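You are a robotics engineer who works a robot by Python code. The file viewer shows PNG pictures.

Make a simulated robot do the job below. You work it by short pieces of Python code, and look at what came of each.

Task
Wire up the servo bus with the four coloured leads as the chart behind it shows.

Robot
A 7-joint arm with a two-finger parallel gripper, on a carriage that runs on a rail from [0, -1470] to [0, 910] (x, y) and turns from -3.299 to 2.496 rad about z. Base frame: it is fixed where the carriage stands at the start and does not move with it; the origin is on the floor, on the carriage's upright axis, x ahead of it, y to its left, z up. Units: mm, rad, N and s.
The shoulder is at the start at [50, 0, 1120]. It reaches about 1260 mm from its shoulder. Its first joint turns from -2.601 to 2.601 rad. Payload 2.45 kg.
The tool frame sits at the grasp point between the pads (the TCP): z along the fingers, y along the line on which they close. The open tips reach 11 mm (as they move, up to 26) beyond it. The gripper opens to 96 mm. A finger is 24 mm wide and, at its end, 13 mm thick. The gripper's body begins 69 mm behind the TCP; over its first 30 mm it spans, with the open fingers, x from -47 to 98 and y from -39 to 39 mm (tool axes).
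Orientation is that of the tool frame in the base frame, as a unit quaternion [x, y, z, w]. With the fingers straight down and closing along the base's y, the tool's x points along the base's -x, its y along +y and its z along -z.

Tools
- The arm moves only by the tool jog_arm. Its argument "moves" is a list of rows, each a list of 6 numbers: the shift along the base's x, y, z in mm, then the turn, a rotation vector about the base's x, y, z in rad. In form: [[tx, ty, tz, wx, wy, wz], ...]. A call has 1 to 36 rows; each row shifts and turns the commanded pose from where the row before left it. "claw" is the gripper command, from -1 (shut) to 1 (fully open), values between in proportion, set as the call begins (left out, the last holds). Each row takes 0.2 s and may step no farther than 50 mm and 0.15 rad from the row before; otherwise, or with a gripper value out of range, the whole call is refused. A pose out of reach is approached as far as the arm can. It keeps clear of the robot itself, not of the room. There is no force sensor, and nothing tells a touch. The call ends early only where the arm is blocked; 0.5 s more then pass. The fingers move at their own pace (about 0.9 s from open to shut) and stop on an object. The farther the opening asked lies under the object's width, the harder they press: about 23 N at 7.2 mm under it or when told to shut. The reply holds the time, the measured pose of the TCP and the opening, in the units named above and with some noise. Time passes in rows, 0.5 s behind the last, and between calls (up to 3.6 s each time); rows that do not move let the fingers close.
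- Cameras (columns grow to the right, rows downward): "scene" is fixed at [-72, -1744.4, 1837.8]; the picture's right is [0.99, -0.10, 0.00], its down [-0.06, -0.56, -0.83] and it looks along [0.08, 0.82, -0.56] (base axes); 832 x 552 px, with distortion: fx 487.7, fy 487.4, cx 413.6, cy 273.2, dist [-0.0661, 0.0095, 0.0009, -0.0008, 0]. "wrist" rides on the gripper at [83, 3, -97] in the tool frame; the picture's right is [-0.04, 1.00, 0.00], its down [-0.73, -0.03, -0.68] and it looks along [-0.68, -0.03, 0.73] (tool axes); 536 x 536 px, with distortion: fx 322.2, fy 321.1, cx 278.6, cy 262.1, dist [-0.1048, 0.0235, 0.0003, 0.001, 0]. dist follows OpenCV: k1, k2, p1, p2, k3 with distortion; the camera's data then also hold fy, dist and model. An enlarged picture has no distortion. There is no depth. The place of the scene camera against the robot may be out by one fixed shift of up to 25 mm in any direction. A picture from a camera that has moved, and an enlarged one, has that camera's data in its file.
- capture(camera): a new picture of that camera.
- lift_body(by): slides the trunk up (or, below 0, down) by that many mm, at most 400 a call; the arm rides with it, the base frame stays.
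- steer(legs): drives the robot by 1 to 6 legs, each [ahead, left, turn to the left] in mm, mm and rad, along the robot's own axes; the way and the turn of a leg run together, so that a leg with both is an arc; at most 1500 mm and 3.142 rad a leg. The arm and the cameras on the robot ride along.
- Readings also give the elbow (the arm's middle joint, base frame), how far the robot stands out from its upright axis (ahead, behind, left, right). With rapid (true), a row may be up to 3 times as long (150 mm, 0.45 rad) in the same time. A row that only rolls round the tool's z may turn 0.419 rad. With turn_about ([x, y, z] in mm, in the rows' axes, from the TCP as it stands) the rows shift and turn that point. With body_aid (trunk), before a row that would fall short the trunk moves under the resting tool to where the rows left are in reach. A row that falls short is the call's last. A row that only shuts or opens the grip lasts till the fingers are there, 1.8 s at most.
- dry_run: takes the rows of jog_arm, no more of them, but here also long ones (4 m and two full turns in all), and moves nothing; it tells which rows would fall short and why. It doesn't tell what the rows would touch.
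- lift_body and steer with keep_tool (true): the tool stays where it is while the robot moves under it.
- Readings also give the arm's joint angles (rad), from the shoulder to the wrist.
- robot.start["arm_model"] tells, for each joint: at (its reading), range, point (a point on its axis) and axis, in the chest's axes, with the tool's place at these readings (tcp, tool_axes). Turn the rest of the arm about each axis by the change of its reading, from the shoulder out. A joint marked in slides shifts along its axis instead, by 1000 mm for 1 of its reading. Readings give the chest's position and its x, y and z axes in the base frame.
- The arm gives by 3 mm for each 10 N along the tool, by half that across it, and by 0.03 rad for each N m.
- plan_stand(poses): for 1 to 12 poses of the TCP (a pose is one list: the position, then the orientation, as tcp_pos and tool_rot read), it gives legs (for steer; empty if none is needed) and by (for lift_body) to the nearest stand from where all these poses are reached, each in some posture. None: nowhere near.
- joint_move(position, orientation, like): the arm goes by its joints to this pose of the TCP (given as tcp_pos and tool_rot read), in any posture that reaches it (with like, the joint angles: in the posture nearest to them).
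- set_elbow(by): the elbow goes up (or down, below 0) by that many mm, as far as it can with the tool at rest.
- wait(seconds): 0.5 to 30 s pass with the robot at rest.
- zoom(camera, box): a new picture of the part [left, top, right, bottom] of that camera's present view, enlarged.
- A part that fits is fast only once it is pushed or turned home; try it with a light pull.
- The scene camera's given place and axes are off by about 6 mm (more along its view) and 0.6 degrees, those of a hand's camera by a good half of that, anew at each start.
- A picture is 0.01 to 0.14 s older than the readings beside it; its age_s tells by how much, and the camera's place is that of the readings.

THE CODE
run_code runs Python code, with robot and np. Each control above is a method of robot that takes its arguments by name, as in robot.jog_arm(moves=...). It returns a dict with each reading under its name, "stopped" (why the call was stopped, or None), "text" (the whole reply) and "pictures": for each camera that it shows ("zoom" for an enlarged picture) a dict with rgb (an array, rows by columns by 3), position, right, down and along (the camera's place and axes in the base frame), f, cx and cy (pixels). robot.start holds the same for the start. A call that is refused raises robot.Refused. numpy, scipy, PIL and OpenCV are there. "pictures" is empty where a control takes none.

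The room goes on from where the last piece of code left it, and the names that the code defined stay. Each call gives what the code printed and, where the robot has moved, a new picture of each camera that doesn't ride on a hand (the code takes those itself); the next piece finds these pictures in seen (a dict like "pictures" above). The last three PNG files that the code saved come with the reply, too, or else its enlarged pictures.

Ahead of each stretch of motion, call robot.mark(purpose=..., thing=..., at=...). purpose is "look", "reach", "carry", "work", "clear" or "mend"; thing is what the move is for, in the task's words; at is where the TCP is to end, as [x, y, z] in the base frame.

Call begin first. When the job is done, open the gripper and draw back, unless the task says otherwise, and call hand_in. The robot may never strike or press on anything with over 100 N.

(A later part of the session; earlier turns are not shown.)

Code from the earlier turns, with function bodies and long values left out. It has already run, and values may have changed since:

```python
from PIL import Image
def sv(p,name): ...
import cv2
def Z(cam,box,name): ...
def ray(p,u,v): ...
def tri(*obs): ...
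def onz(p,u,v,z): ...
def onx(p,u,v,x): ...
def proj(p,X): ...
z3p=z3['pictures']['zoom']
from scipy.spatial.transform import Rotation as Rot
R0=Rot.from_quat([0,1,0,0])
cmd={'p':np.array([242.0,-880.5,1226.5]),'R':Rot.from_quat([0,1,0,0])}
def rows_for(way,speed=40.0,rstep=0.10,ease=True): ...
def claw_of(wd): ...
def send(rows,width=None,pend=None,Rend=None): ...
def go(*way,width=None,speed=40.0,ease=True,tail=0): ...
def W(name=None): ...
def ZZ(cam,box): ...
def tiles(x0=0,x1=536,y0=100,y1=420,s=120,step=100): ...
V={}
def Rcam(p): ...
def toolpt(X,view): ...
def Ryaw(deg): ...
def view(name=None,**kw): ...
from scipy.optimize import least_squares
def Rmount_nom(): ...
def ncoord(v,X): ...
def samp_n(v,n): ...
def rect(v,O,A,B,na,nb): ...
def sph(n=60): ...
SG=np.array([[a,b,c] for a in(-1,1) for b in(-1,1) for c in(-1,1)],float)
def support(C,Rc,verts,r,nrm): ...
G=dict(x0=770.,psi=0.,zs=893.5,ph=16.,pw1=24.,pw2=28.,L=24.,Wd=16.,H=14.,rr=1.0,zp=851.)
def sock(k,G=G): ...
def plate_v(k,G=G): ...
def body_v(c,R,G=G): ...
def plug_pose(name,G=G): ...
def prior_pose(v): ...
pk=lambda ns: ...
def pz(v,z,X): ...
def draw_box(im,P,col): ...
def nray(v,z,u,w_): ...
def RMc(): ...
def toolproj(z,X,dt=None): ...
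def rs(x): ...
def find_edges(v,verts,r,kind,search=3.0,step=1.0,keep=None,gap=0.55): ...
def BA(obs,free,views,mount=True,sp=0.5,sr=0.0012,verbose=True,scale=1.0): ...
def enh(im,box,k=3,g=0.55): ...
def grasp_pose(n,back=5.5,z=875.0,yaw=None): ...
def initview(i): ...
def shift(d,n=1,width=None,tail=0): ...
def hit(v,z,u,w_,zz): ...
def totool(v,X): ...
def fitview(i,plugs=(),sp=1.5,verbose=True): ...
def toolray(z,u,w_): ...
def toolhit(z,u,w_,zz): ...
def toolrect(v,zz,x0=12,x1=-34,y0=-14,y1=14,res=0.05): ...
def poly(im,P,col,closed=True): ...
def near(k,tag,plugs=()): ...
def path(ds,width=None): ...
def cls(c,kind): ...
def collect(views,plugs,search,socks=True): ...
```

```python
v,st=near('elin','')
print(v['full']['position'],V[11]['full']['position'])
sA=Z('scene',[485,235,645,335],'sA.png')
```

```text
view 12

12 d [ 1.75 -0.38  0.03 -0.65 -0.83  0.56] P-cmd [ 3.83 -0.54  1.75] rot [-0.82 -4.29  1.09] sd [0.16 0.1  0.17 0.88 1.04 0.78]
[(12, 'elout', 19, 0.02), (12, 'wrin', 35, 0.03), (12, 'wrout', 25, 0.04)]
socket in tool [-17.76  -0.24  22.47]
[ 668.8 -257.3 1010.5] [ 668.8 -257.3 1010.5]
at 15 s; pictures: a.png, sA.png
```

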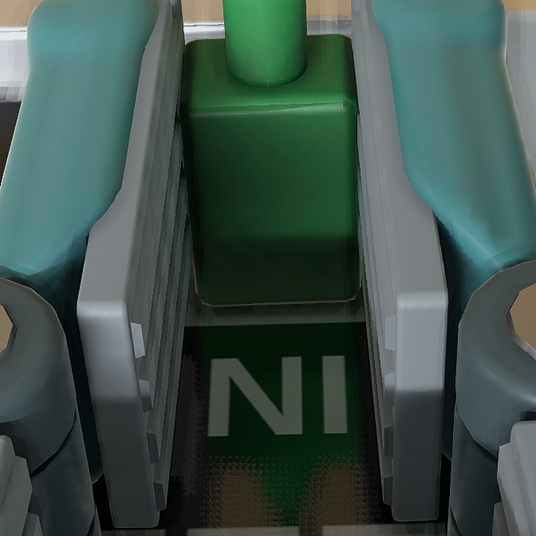

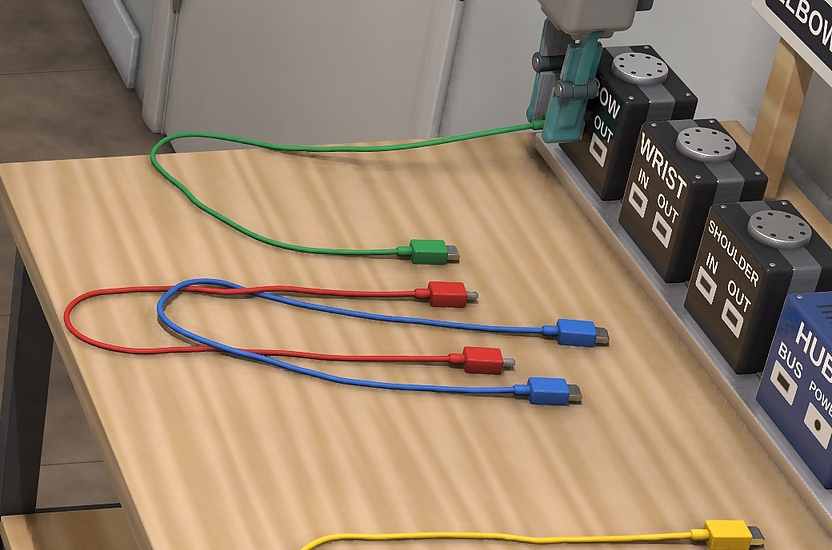

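```python
def release_and_go(target,thing,nextthing,at,width=27,mid=None,relax=3.0,speed=40,up=26):
    robot.mark(purpose='clear',thing=thing,at=[float(x) for x in cmd['p']+[relax-3,0,up]])
    path([[relax,0,0],[0,0,0],[0,0,0]],width=width)
    p0=cmd['p'].copy()
    robot.mark(purpose='reach',thing=nextthing,at=[float(x) for x in at])
    way=[(p0+[-1,0,up*0.55],cmd['R']),(p0+[-8,0,up],cmd['R'])]+(mid or [])+[target]
    rows1,p1,R1=rows_for(way[:1],20,ease=False)
    keep=dict(cmd); cmd['p'],cmd['R']=p1,R1
    rows2,p2,R2=rows_for(way[1:],speed)
    cmd.update(keep)
    return send(rows1+rows2,None,p2,R2)
gp=grasp_pose('bn')
OFF=np.array([0,0.5,1.5])
r=release_and_go((gp[0]+[-4,0,28]-OFF,gp[1]),'green lead, plug in ELBOW IN','blue lead, near plug',gp[0],mid=[(np.array([690,-400,945.]),Ryaw(-5))])
v=view('w.png',x0=0,x1=536,y0=140,y1=440); i=len(V)-1
a=Z('wrist',[220,150,340,270],'a.png'); v['z'].append(a)
sA=Z('scene',[540,235,645,305],'sA.png')
```

```text
t 15.2 tcp [750.9, -262.0, 911.4] err [-0.9 -1.5 -1. ] rerr [-0. -0.  0.] w 27.1 stopped None
t 17.7 tcp [636.1, -522.5, 902.8] err [-0.8  1.4  1.3] rerr [-0. -0.  0.] w 27.1 stopped None
view 13
at 18 s; pictures: scene, w.png, a.png, sA.png
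```

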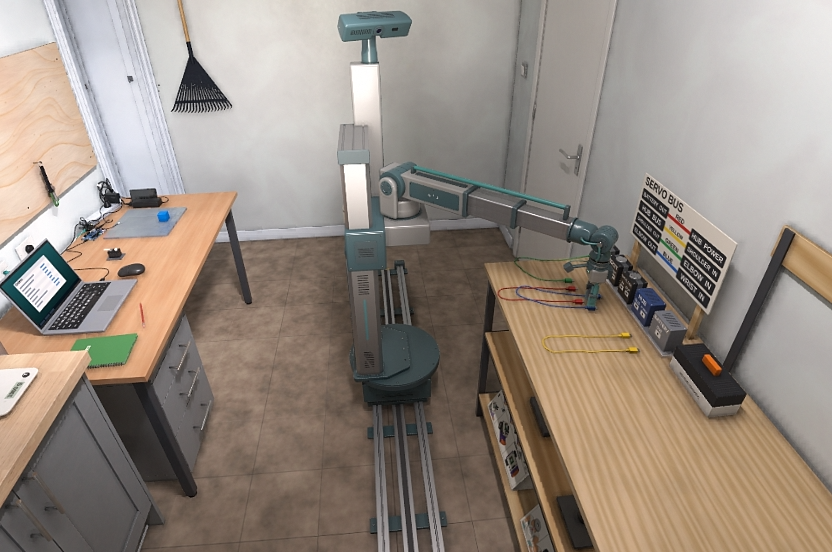

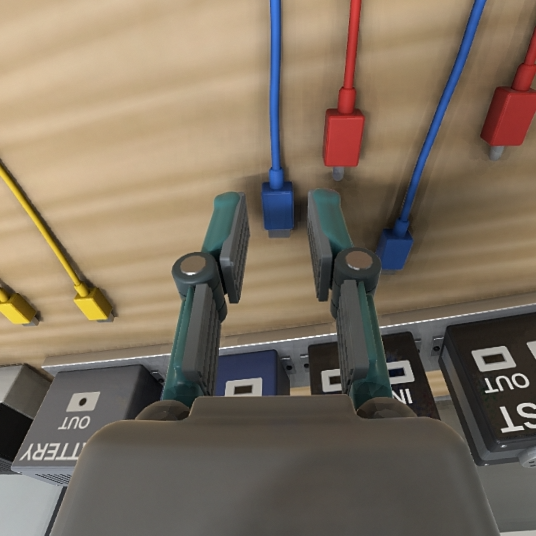

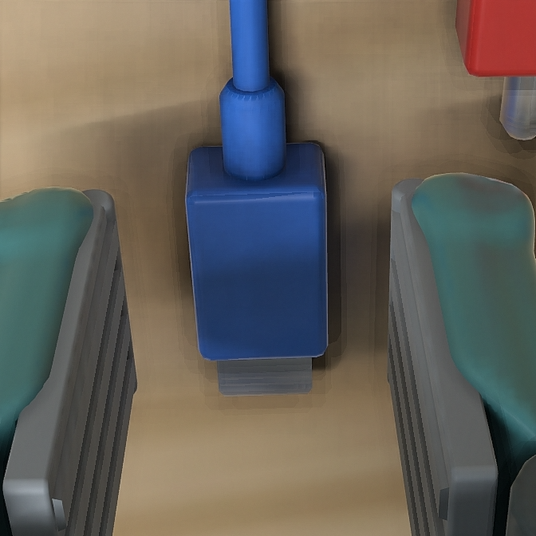

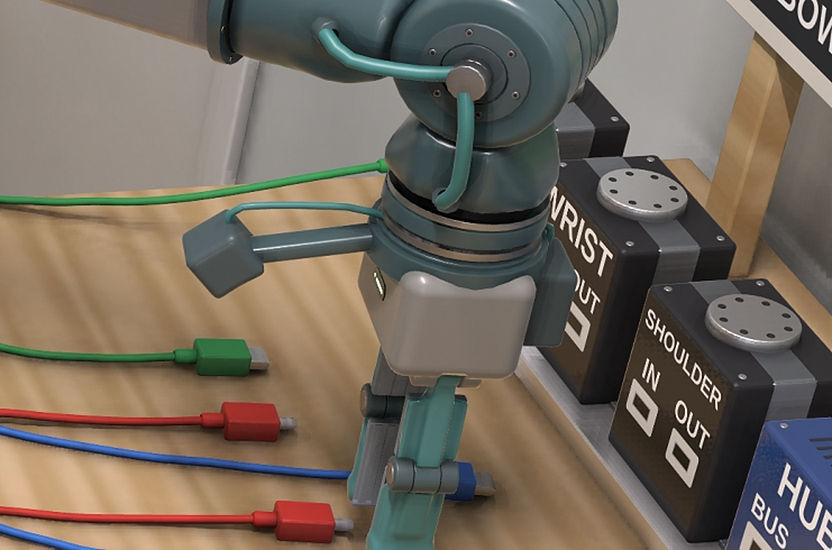

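```python
v=fitview(13,plugs=['bn','rn','bf','rf','yf','yn'])
s=BA(v['obs'],pk(['bn','yf','yn']),[13],mount=False,sp=1.0)
print(totool(v,plug_pose('bn')[0]))
```

```text
13 d [-0.69  0.38  0.54  2.86 -2.85  2.28] P-cmd [-0.98  1.68  1.37] rot [ 2.46 -3.98  2.3 ] sd [0.03 0.04 0.07 0.18 0.51 0.2 ]
[(13, 'wrin', 13, 0.05), (13, 'wrout', 41, 0.01), (13, 'shin', 24, 0.01), (13, 'shout', 19, 0.02), (13, 'bus', 24, 0.03), (13, 'bat', 42, 0.04), (13, 'bn', 42, 0.14), (13, 'rn', 17, 0.07), (13, 'bf', 36, 0.06), (13, 'rf', 16, 0.07), (13, 'yf', 43, 0.19), (13, 'yn', 42, 0.26)]
bn_x=646.243(0.11) bn_y=-524.492(0.08) bn_a=-0.203(0.00) yf_x=696.422(0.15) yf_y=-673.728(0.19) yf_a=-0.101(0.01) yn_x=688.497(0.15) yn_y=-741.271(0.24) yn_a=-0.088(0.02)
13 d [-0.66  0.35  0.61  2.84 -2.29  2.5 ] P-cmd [-0.95  1.65  1.44] rot [ 2.44 -3.43  2.53] sd [0.04 0.05 0.11 0.2  0.78 0.27]
[(13, 'wrin', 13, 0.05), (13, 'wrout', 41, 0.02), (13, 'shin', 24, 0.02), (13, 'shout', 19, 0.02), (13, 'bus', 24, 0.03), (13, 'bat', 42, 0.02), (13, 'bn', 42, 0.05), (13, 'rn', 17, 0.1), (13, 'bf', 36, 0.04), (13, 'rf', 16, 0.09), (13, 'yf', 43, 0.08), (13, 'yn', 42, 0.09)]
[-10.39  -0.48  49.64]
at 18 s; pictures: none, as the robot has not moved
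```

```python
def descend(n,v,xt=-5.7,zt=21.8,dy=0.0,width=None):
    c,Rp=plug_pose(n); Rg=Rp*R0
    Pt=c-Rg.apply([xt,dy,zt]); off=v['P']-v['cmd'][0]
    dR=Rot.from_euler('z',(Rg*v['Rt'].inv()).as_rotvec()[2])
    tgt=Pt-off; Rn=dR*cmd['R']; print('target',Pt,'turn',np.degrees(dR.as_rotvec()[2]))
    return go((tgt+[0,0,11],Rn),(tgt,Rn),speed=15,width=width)
def grip(plugs):
    path([[0,0,0],[0,0,0]],width=0)
    v=view(None,x0=0,x1=536,y0=120,y1=460); i=len(V)-1
    a=ZZ('wrist',[232,195,322,305]); v['z'].append(a); v['a']=a
    fitview(i,plugs); v['zt']=totool(v,[v['P'][0]+5,v['P'][1],G['zp']])[2]; print('plug z in tool',v['zt'])
    return v
def showrect(vs,zz,name='b.png',g=.6):
    ims=[]
    for v in vs:
        im=(((toolrect(v,zz)/255)**g)*255).astype(np.uint8).copy()
        for x in range(10,-34,-5):
            yy=int(round((12-x)/.05)); cv2.line(im,(0,yy),(14,yy),(255,255,255),1); cv2.putText(im,str(x),(16,yy+4),0,.4,(255,255,255),1)
        cv2.line(im,(280,0),(280,12),(255,255,255),1); cv2.line(im,(280,908),(280,919),(255,255,255),1)
        ims.append(im)
    Image.fromarray(np.hstack(ims)).save(name)
descend('bn',V[13])
vg=grip(['rn','bf','rf','yf','yn'])
showrect([V[5],vg],18.5)
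```

```text
target [ 640.66 -523.34  875.13] turn -1.0762566269915936
t 18.6 tcp [641.3, -524.1, 876.7] err [-0.3  0.9  3. ] rerr [-0. -0.  0.] w 27.1 stopped None
t 19.5 tcp [640.1, -525.0, 876.5] err [-1.5 -0.   2.8] rerr [-0. -0.  0.] w 15.9 stopped None
view 14

14 d [-0.38  0.57  0.45 -1.17 -1.3   0.87] P-cmd [-0.73  0.98  1.99] rot [-1.04 -2.76  0.64] sd [0.04 0.04 0.07 0.18 0.53 0.24]
[(14, 'wrout', 31, 0.02), (14, 'shin', 21, 0.04), (14, 'bat', 41, 0.03), (14, 'rn', 27, 0.09), (14, 'bf', 42, 0.04), (14, 'yf', 42, 0.07), (14, 'yn', 29, 0.1)]
plug z in tool 22.3672106100852
at 20 s; pictures: scene, b.png
```

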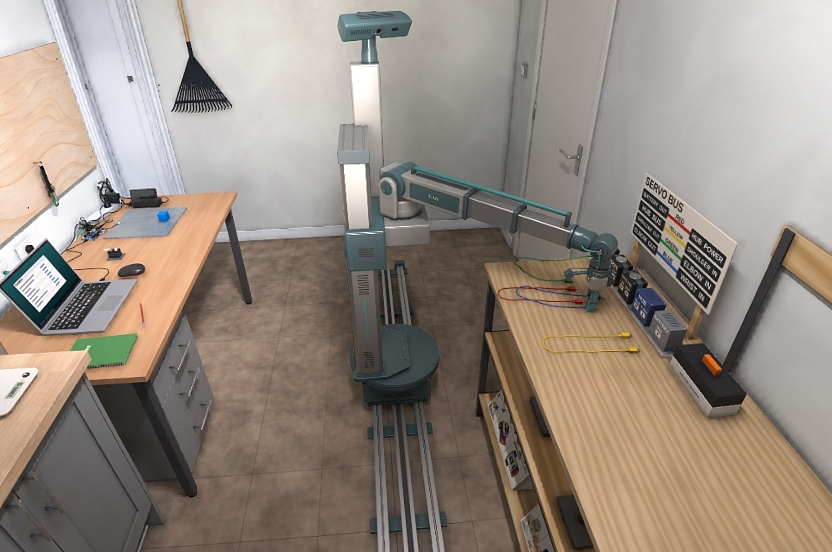

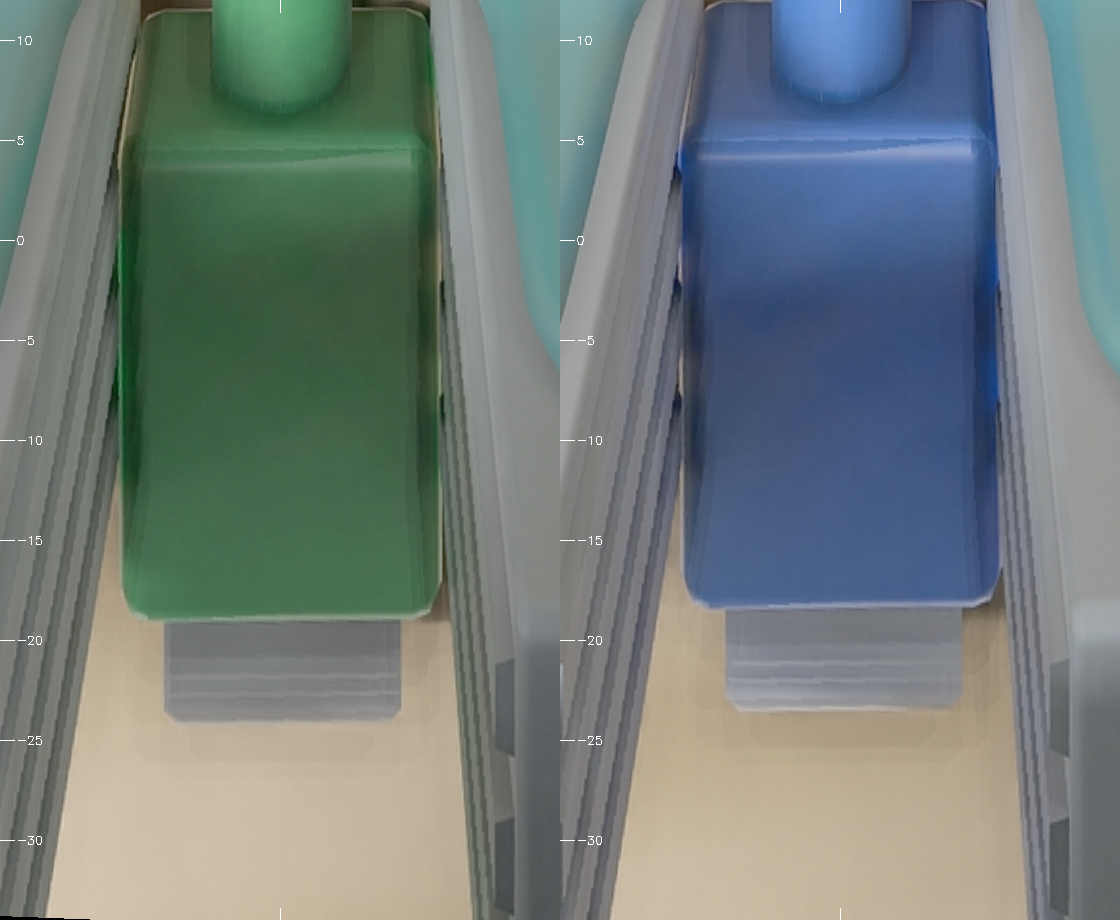

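```python
def carry(k,thing,hp,mids,gap=6.0,off=(-1.2,-0.5,1.5),speed=36):
    S=sock(k); fin=np.array([S[0]+hp['front'],S[1]-hp['y'],S[2]+hp['z']])
    robot.mark(purpose='carry',thing=thing,at=[float(x) for x in fin])
    pre=fin-[8.0+gap,0,0]-np.array(off)
    way=[(np.array(p,float),R) for p,R in mids]+[(pre+[-16,0,1.5],Ryaw(0))]
    rows1,p1,R1=rows_for(way,speed)
    rows=rows1+[[10,0,-1.5,0,0,0],[6,0,0,0,0,0]]
    return send(rows,None,pre,R1)
hp=dict(front=-17.35,y=0.15,z=22.5)
r=carry('elout','blue lead, plug to ELBOW OUT',hp,[(cmd['p']+[6,0,40],cmd['R']),([665,-490,935],Ryaw(-6)),([700,-345,935],Ryaw(0))])
v,st=near('elout','')
showrect([vg,v],18.5)
sA=Z('scene',[485,235,645,335],'sA.png')
```

```text
t 22.5 tcp [736.8, -298.8, 915.4] err [-3.5  0.1  2.7] rerr [0. 0. 0.] w 15.9 stopped None
view 15

15 d [-0.   -1.23 -0.78  0.77 -0.15 -1.42] P-cmd [-1.48 -1.3   0.79] rot [ 1.39 -0.53 -1.17] sd [0.14 0.06 0.13 0.83 1.07 0.85]
[(15, 'elout', 23, 0.06), (15, 'wrin', 35, 0.01), (15, 'wrout', 36, 0.01)]
socket in tool [-31.62   0.96  21.81]
at 22 s; pictures: scene, a.png, b.png, sA.png
```

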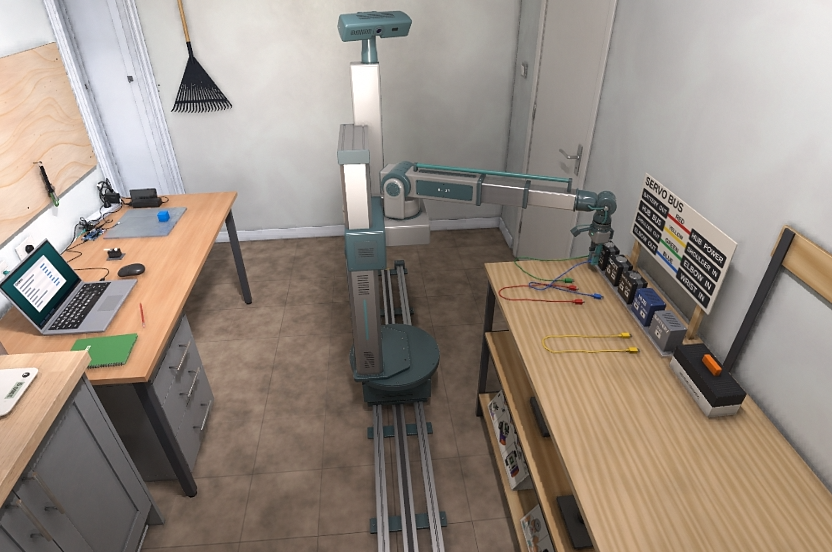

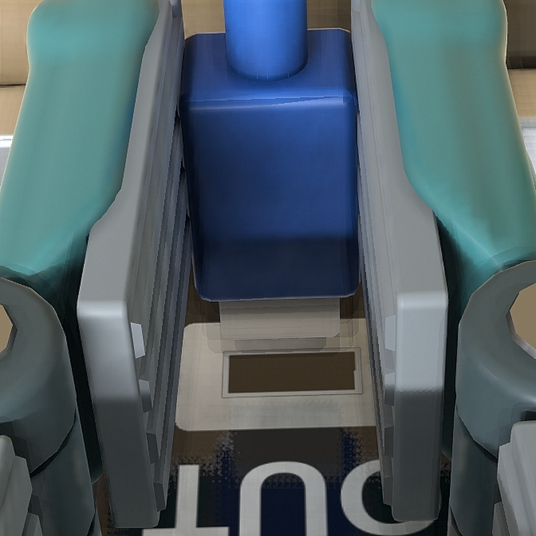

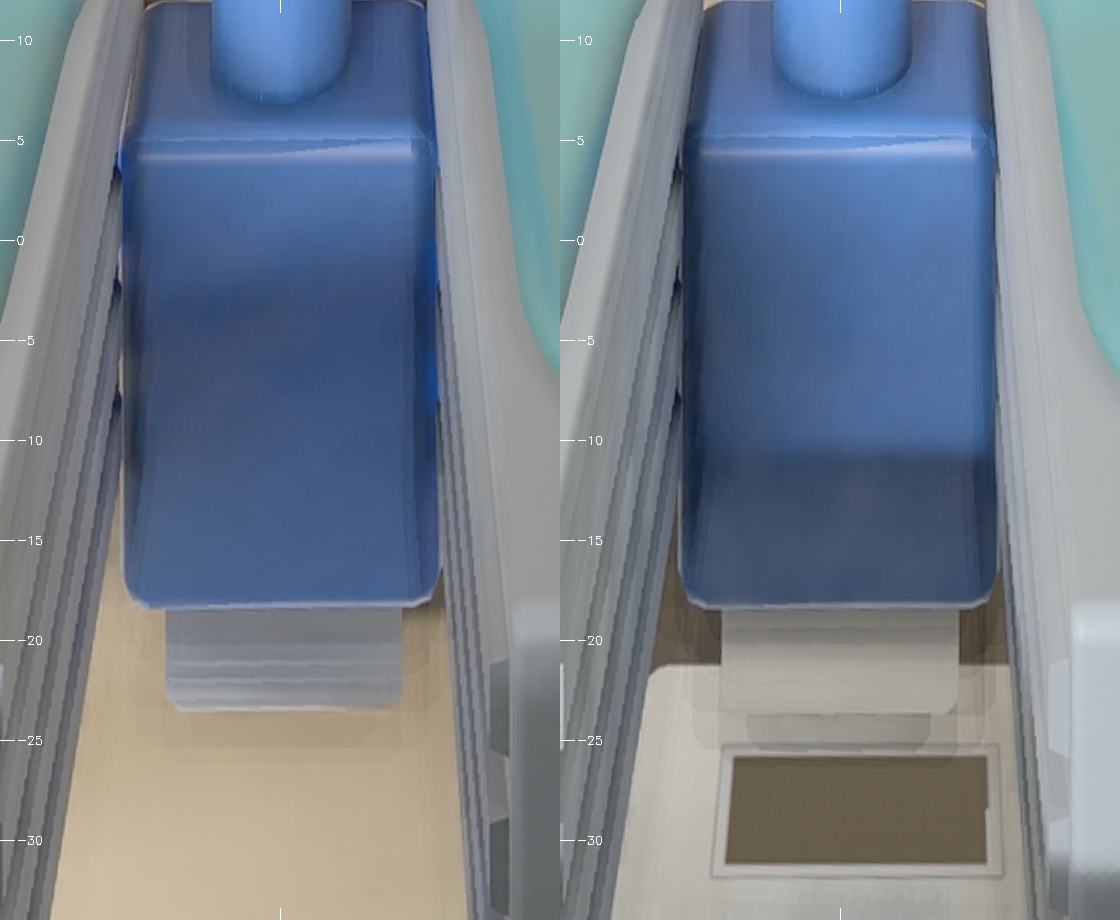

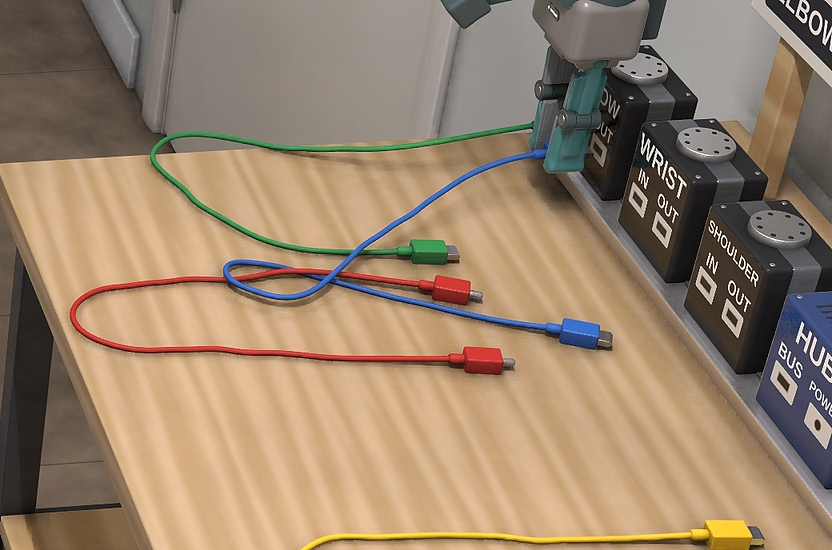

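```python
r=path([[3,0.95,0.6],[3,0,0]])
v,st=near('elout','')
showrect([V[8],v],18.5)
```

```text
t 23.2 tcp [745.1, -298.1, 915.3] err [-1.2 -0.1  2. ] rerr [0. 0. 0.] w 15.9 stopped None
view 16

16 d [-0.83 -0.03 -0.24  0.99  0.1   0.12] P-cmd [-1.38 -0.    0.96] rot [ 2.04  0.76 -0.32] sd [0.08 0.06 0.09 0.74 1.07 0.67]
[(16, 'elin', 10, 0.31), (16, 'elout', 12, 0.06), (16, 'wrin', 34, 0.01), (16, 'wrout', 36, 0.01)]
socket in tool [-25.54  -1.33  22.54]
at 23 s; pictures: scene, a.png, b.png
```

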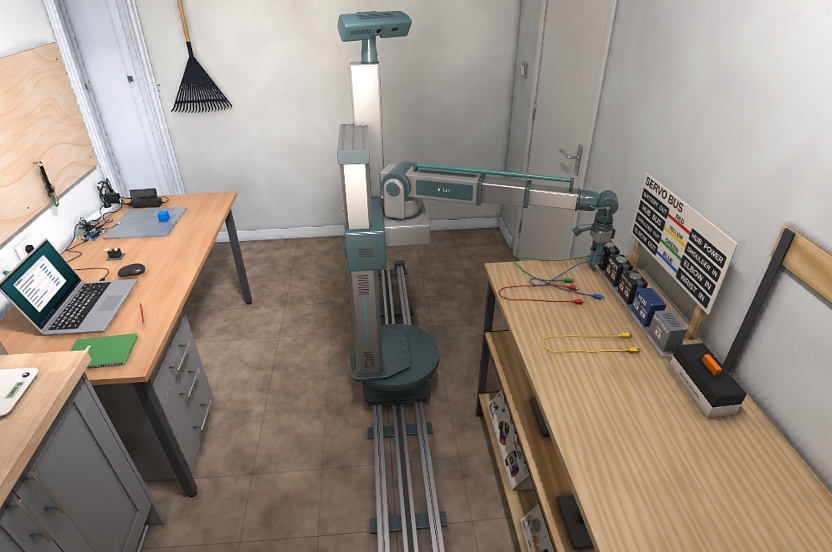

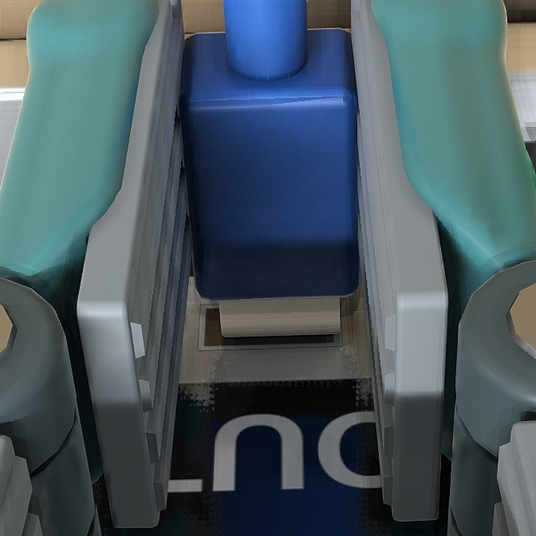

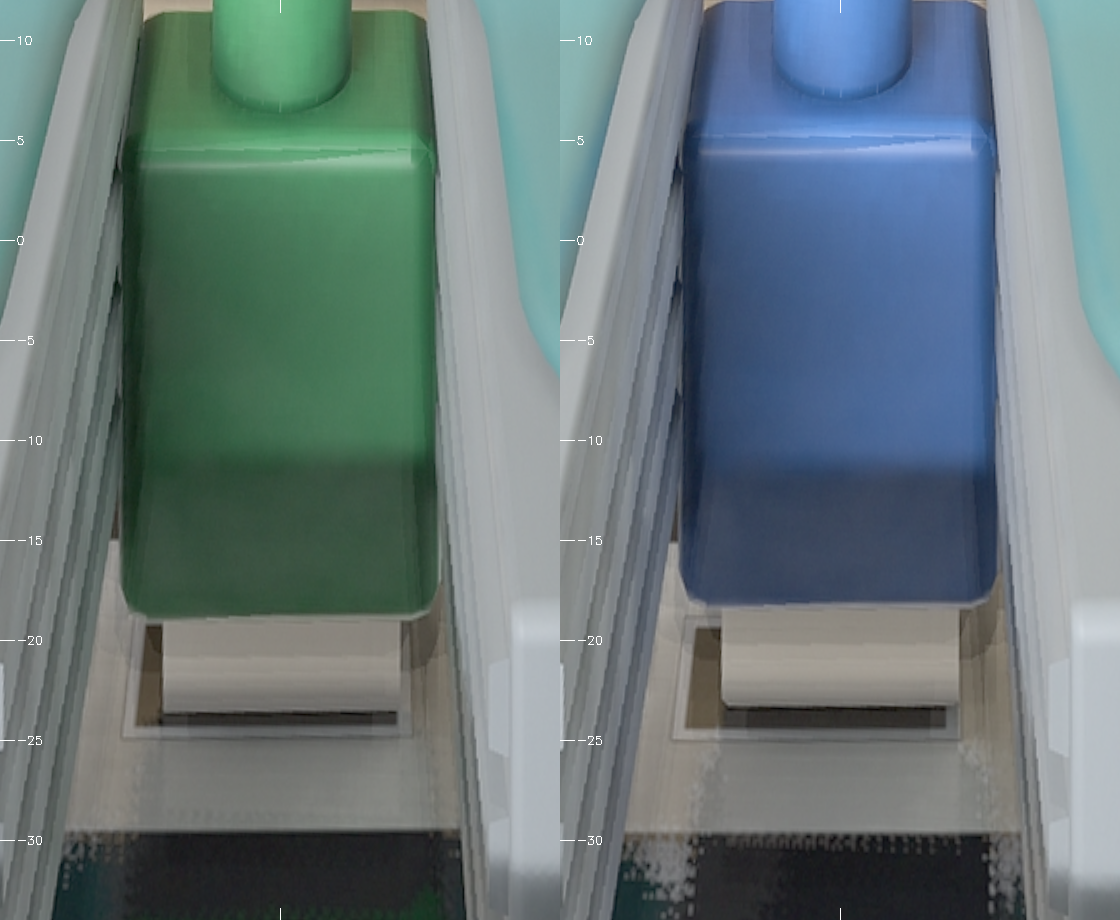

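```python
robot.mark(purpose='work',thing='blue lead, press plug into ELBOW OUT',at=[753.0,-299.3,914.2])
r=path([[0,-1.25,0],[1.5,0,0],[2.5,0,0]])
v,st=near('elout','')
showrect([V[16],v],18.5)
```

```text
t 24.4 tcp [747.1, -298.4, 914.7] err [-3.2  0.8  1.4] rerr [0.01 0.   0.  ] w 15.9 stopped None
view 17

17 d [-1.89 -0.47 -0.4   0.37  0.15  0.53] P-cmd [-3.46  0.01  0.75] rot [2.04 0.35 1.24] sd [0.07 0.06 0.09 0.79 1.08 0.67]
[(17, 'elin', 11, 0.16), (17, 'wrin', 34, 0.02), (17, 'wrout', 36, 0.02)]
socket in tool [-23.61  -0.13  22.34]
at 24 s; pictures: scene, a.png, b.png
```

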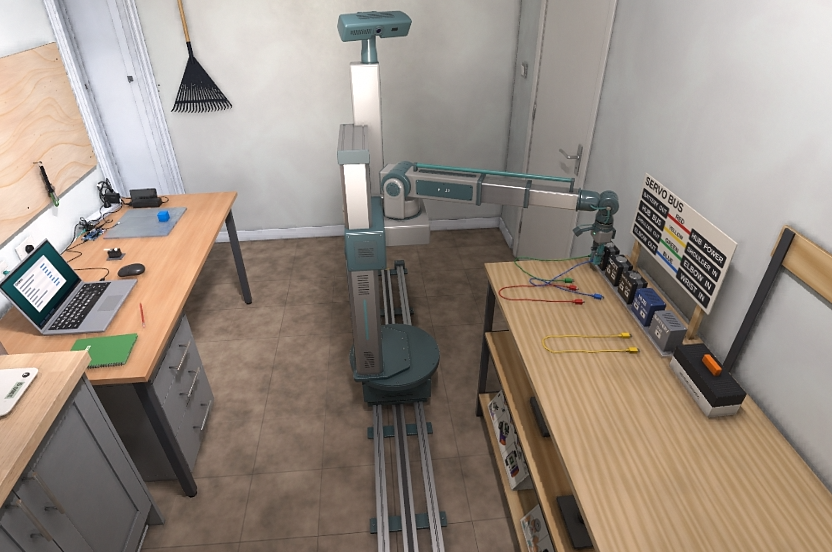

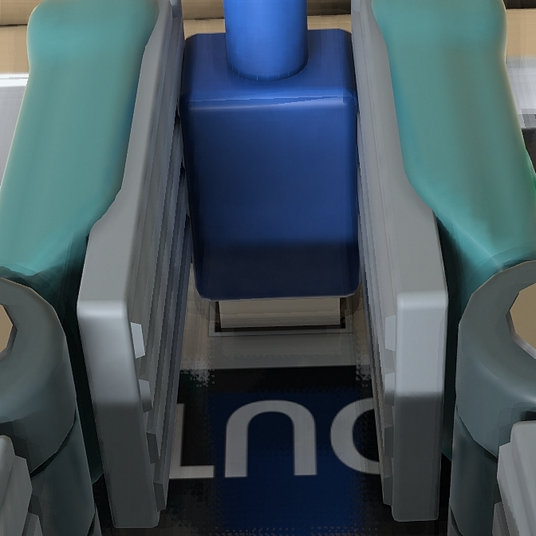

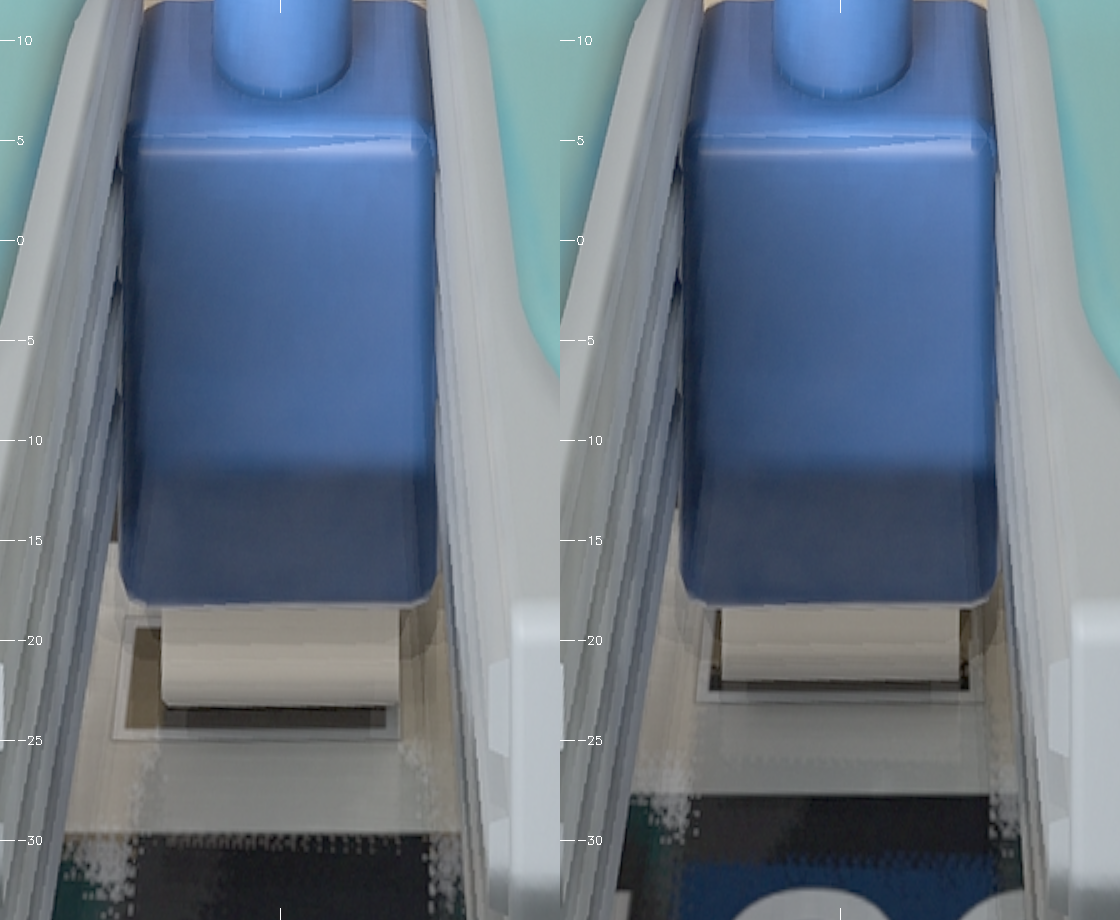

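```python
def press(k,v,st,hp,lag=8.8):
    d=(-st[0]+hp['front'])+lag+(v['P']-v['cmd'][0])[0]
    print('press',d); path([[d*.3,0,0],[d*.3,0,0],[d*.25,0,0],[d*.15,0,0]])
    return near(k,'')
def pull(k,v,thing,lag=3.8):
    robot.mark(purpose='work',thing=thing,at=[float(x) for x in v['P']])
    d=-(lag-(v['P']-v['cmd'][0])[0]); print('pull',d); path([[d*.4,0,0],[d*.4,0,0],[d*.2,0,0]])
    return near(k,'')
v1,st1=press('elout',v,st,hp)
if -st1[0]+hp['front']<0.5:
    v2,st2=pull('elout',v1,'blue lead, light pull on plug in ELBOW OUT')
    showrect([v1,v2],18.5)
else: showrect([v,v1],18.5)
```

```text
press 11.607729811581617
t 25.3 tcp [753.2, -299.5, 915.1] err [-8.7 -0.3  1.8] rerr [0.01 0.01 0.  ] w 15.9 stopped None
view 18

18 d [-3.19 -0.41 -0.49  0.99  1.4  -0.42] P-cmd [-8.43 -0.16  0.94] rot [2.6  5.81 0.23] sd [0.06 0.06 0.09 0.87 1.07 0.69]
[(18, 'elin', 8, 0.03), (18, 'wrin', 34, 0.03), (18, 'wrout', 35, 0.03)]
socket in tool [-17.1    0.05  22.44]
pull -12.229928490355906
t 26.1 tcp [752.7, -299.4, 914.7] err [ 3.  -0.2  1.4] rerr [ 0.   -0.01  0.  ] w 15.9 stopped None
view 19

19 d [ 1.29 -0.18 -0.11  0.39 -0.21 -0.21] P-cmd [ 3.64 -0.16  0.79] rot [ 0.71 -2.01 -0.19] sd [0.19 0.11 0.21 0.98 1.11 0.83]
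[(19, 'wrin', 34, 0.01), (19, 'wrout', 35, 0.01)]
socket in tool [-17.09   0.1   22.43]
at 26 s; pictures: scene, a.png, b.png
```

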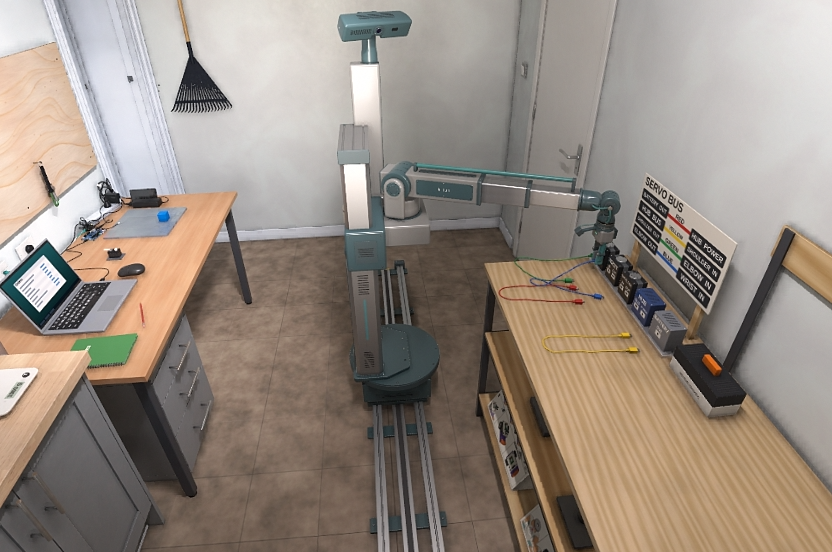

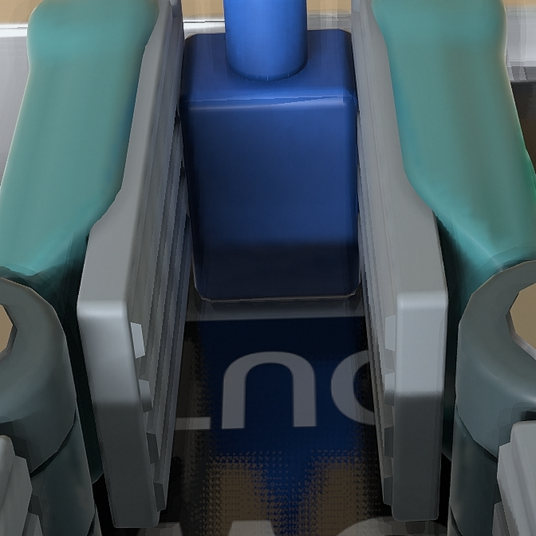

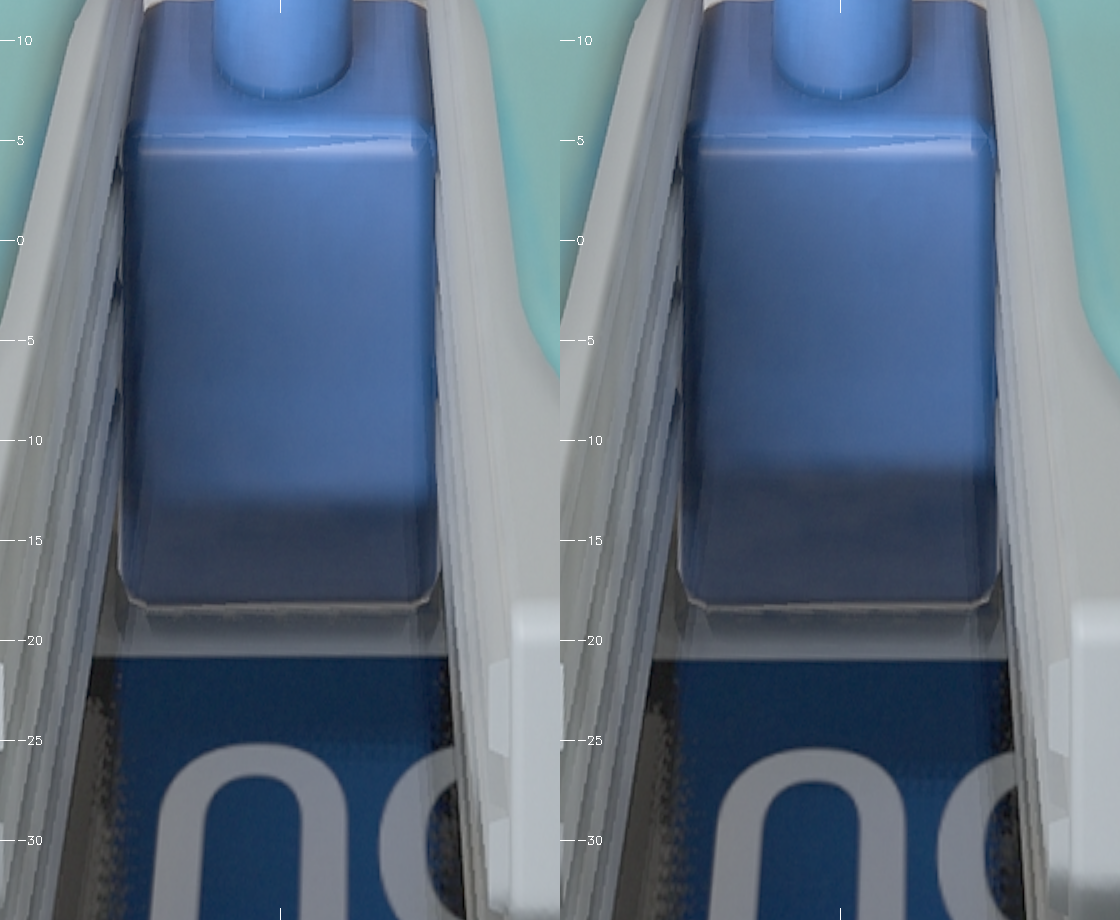

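```python
known=[((525,67),sock('elin')),((543,88),sock('elout')),((575,127),sock('wrin')),((595,152),sock('wrout')),((630,196),sock('shin')),((653,226),sock('shout')),((694,276),sock('bus')),((722,312),sock('pow')),((788,396),sock('bat'))]
for n,uv in {'gf':(393.5,128),'gn':(401,170),'rf':(418,206),'rn':(447,259),'bf':(523.5,237),'bn':(501,285),'yf':(647,403),'yn':(681,465)}.items(): known.append((uv,plug_pose(n)[0]))
SC=dict(C=np.array(z3p['position'],float),Rc=Rcam(z3p))
def scres(x):
    v=dict(C=SC['C']+x[:3],Rc=Rot.from_rotvec(x[3:]/1e3)*SC['Rc'])
    return np.concatenate([(pz(v,z3p,np.array([k[1] for k in known]))-np.array([k[0] for k in known])).ravel(),x[:3]/15,x[3:]/10])
qq=least_squares(scres,np.zeros(6)); print(qq.x,np.abs(qq.fun).max())
SV=dict(C=SC['C']+qq.x[:3],Rc=Rot.from_rotvec(qq.x[3:]/1e3)*SC['Rc'])
def scene_top(name='top.png',zz=853,x0=790,x1=340,y0=-200,y1=-800,res=0.6):
    zs=[ZZ('scene',[xx,yy,xx+105,yy+70]) for xx in (480,575) for yy in (235,298)]
    v=dict(SV); v['z']=zs
    im=rect(v,[x0,y0,zz],[0,-res,0],[-res,0,0],int((y0-y1)/res),int((x0-x1)/res))[0].astype(np.uint8).copy()
    for x in range(350,800,50):
        yy=int((x0-x)/res); cv2.line(im,(0,yy),(12,yy),(0,0,0),1); cv2.putText(im,str(x),(14,yy+4),0,.4,(0,0,0),1)
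    for y in range(-250,-800,-50):
        xx=int((y0-y)/res); cv2.line(im,(xx,im.shape[0]-12),(xx,im.shape[0]),(0,0,0),1); cv2.putText(im,str(y),(xx-18,im.shape[0]-16),0,.4,(0,0,0),1)
    Image.fromarray(im).save(name); return v
sv_=scene_top()
sB=Z('scene',[520,255,610,315],'sB.png')
```

```text
[10.07 -8.77  5.3  13.3   7.22  6.1 ] 1.699159286502038
at 26 s; pictures: top.png, sB.png
```

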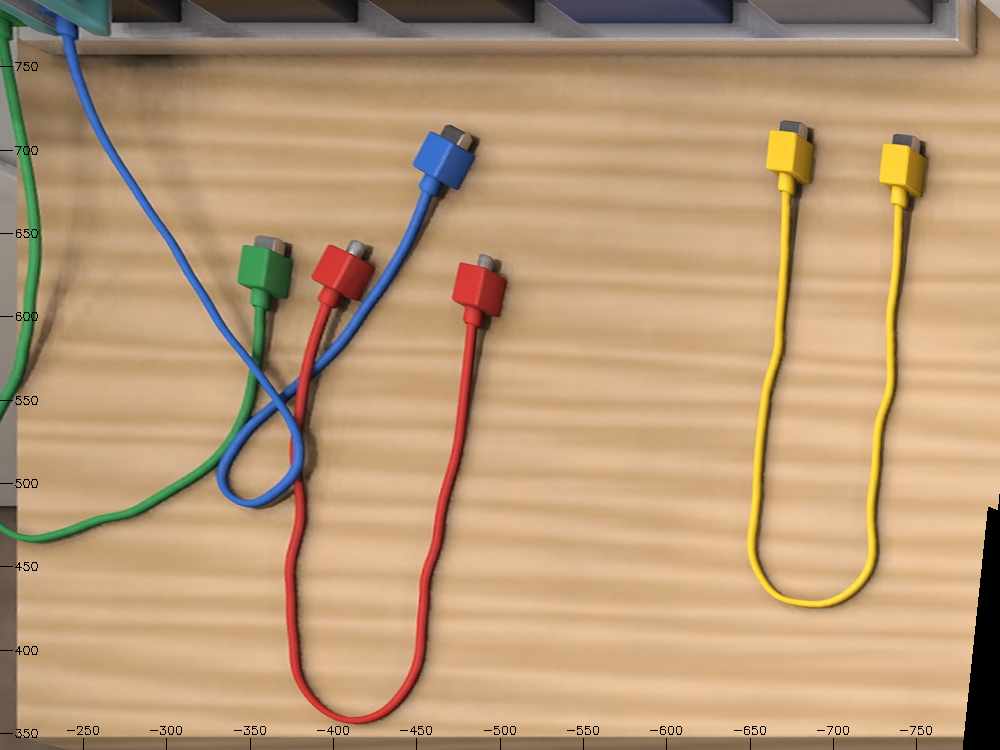

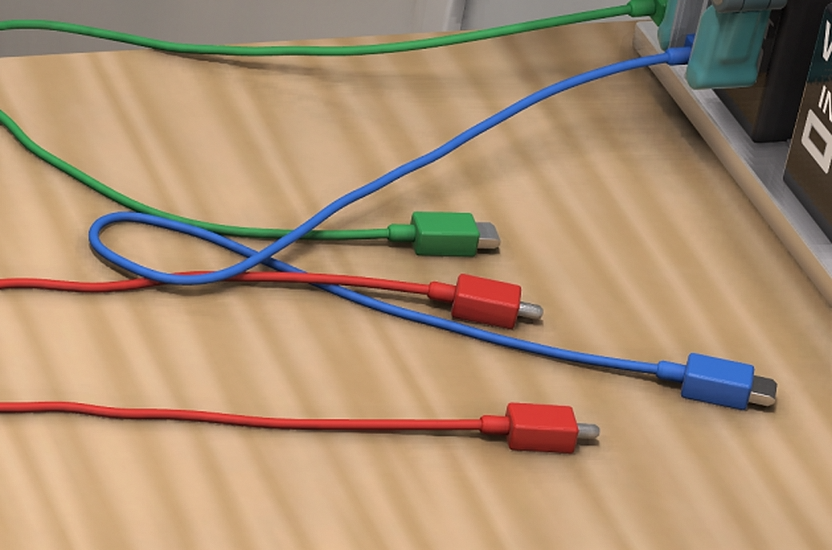

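```python
def scene_plug(n,x,y,a,v=None,search=(5,2.5,1.2)):
    """refine a plug's pose on the table from enlarged scene pictures"""
    G[n+'_x'],G[n+'_y'],G[n+'_a']=float(x),float(y),np.radians(a)
    sc=seen['scene']; uv=proj(sc,plug_pose(n)[0]+[-8,8,-14])[0]
    v=dict(SV); v['z']=[ZZ('scene',[uv[0]-45,uv[1]-30,uv[0]+45,uv[1]+30])]
    for se in search:
        c,R=plug_pose(n); e=find_edges(v,body_v(c,R),G['rr'],n[0],se+1.5,step=1.0,gap=1.6) if False else None
    return v
G['rf_x'],G['rf_y'],G['rf_a']=627.,-406.,np.radians(-20)
gp=grasp_pose('rf')
r=release_and_go((gp[0]+[-3,1,28]-OFF,gp[1]),'blue lead, plug in ELBOW OUT','red lead, far plug',gp[0],width=24,mid=[(np.array([680,-365,940.]),Ryaw(-10))],speed=32)
v=view('w.png',x0=0,x1=536,y0=120,y1=440); i=len(V)-1
a=Z('wrist',[200,130,350,280],'a.png'); v['z'].append(a)
```

```text
t 26.8 tcp [754.0, -299.8, 914.3] err [ 1.3 -0.6  1. ] rerr [0. 0. 0.] w 24.1 stopped None
t 29.0 tcp [620.0, -403.2, 903.7] err [1.2 0.4 2.2] rerr [0. 0. 0.] w 24.1 stopped None
view 20
at 29 s; pictures: scene, w.png, a.png
```

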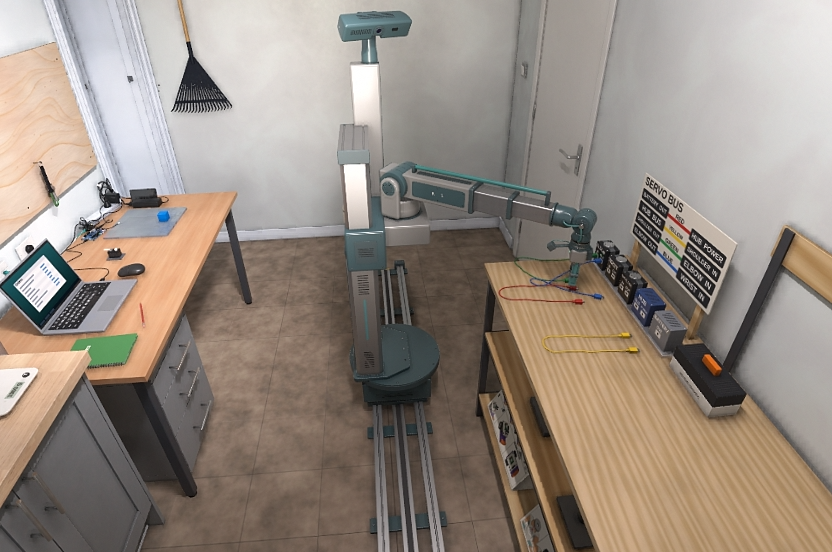

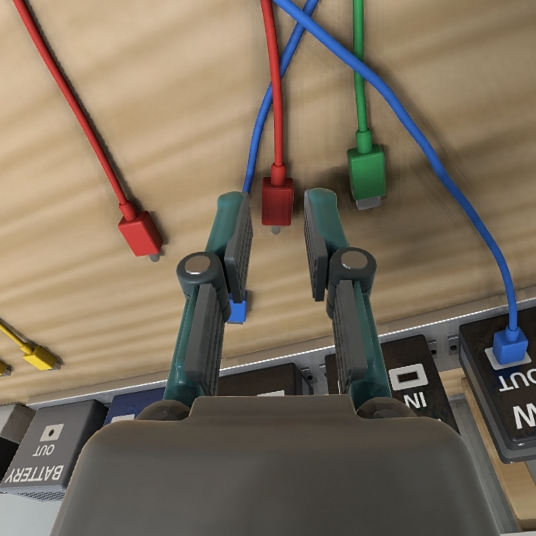

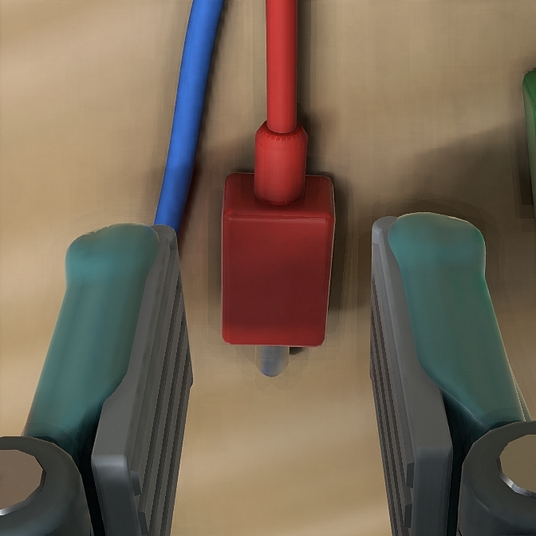

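```python
def fitplug(i,n,search=(3.0,1.5,0.8)):
    for se in search:
        o=collect([i],[n],se,socks=False)
        if not o: print('no edges',n); return
        v=V[i]; m,nn=o[0][3],o[0][4]
        def rs(x):
            c=np.array([x[0],x[1],G['zp']]); R=Rot.from_euler('z',x[2]/20)
            return ((m*nn).sum(1)-support(v['C'],v['Rc'],body_v(c,R),G['rr'],nn))*160
        q=least_squares(rs,[G[n+'_x'],G[n+'_y'],G[n+'_a']*20],loss='soft_l1',f_scale=0.15)
        G[n+'_x'],G[n+'_y'],G[n+'_a']=q.x[0],q.x[1],q.x[2]/20
    print(n,q.x[:2],np.degrees(q.x[2]/20),len(m),'res',np.median(abs(q.fun)).round(2),np.abs(q.fun).max().round(2))
def overlay(i,z,ns,name='a.png'):
    im=cv2.resize(z['rgb'],None,fx=1.5,fy=1.5,interpolation=cv2.INTER_CUBIC)
    for n in ns:
        cc,R=plug_pose(n); draw_box(im,pz(V[i],z,cc+R.apply(SG*np.array([24,16,12])/2))*1.5+.25,(255,255,255))
    Image.fromarray(im).save(name)
v=fitview(20,plugs=['rn','yf','yn'])
G['rf_x']=625.5
fitplug(20,'rf'); G['gn_a']=np.radians(-5); fitplug(20,'gn',(4,2,1))
overlay(20,a,['rf'])
c,Rp=plug_pose('rf')
for uv in ((207,0),(185,130),(168,220)): print('blue cable in plug frame',Rp.inv().apply(hit(v,a,*uv,849.3)-c))
print(totool(v,c))
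```

```text
20 d [ 0.02 -0.58  0.64  1.14  0.53  3.29] P-cmd [0.71 0.31 1.95] rot [2.1  1.18 4.02] sd [0.07 0.06 0.08 0.17 0.59 0.27]
[(20, 'elout', 29, 0.01), (20, 'wrin', 39, 0.02), (20, 'shin', 13, 0.0), (20, 'pow', 17, 0.03), (20, 'bat', 40, 0.05), (20, 'rn', 34, 0.08), (20, 'yf', 46, 0.15), (20, 'yn', 18, 0.12)]
rf [ 626.81 -406.48] -20.243553591613484 39 res 0.31 0.76
gn [ 627.35 -358.89] -5.770105657472867 44 res 0.27 1.04
blue cable in plug frame [-37.23  -7.8   -4.03]
blue cable in plug frame [-19.36 -12.31  -4.03]
blue cable in plug frame [ -5.14 -16.16  -4.03]
[-8.01 -0.61 50.11]
at 29 s; pictures: a.png
```

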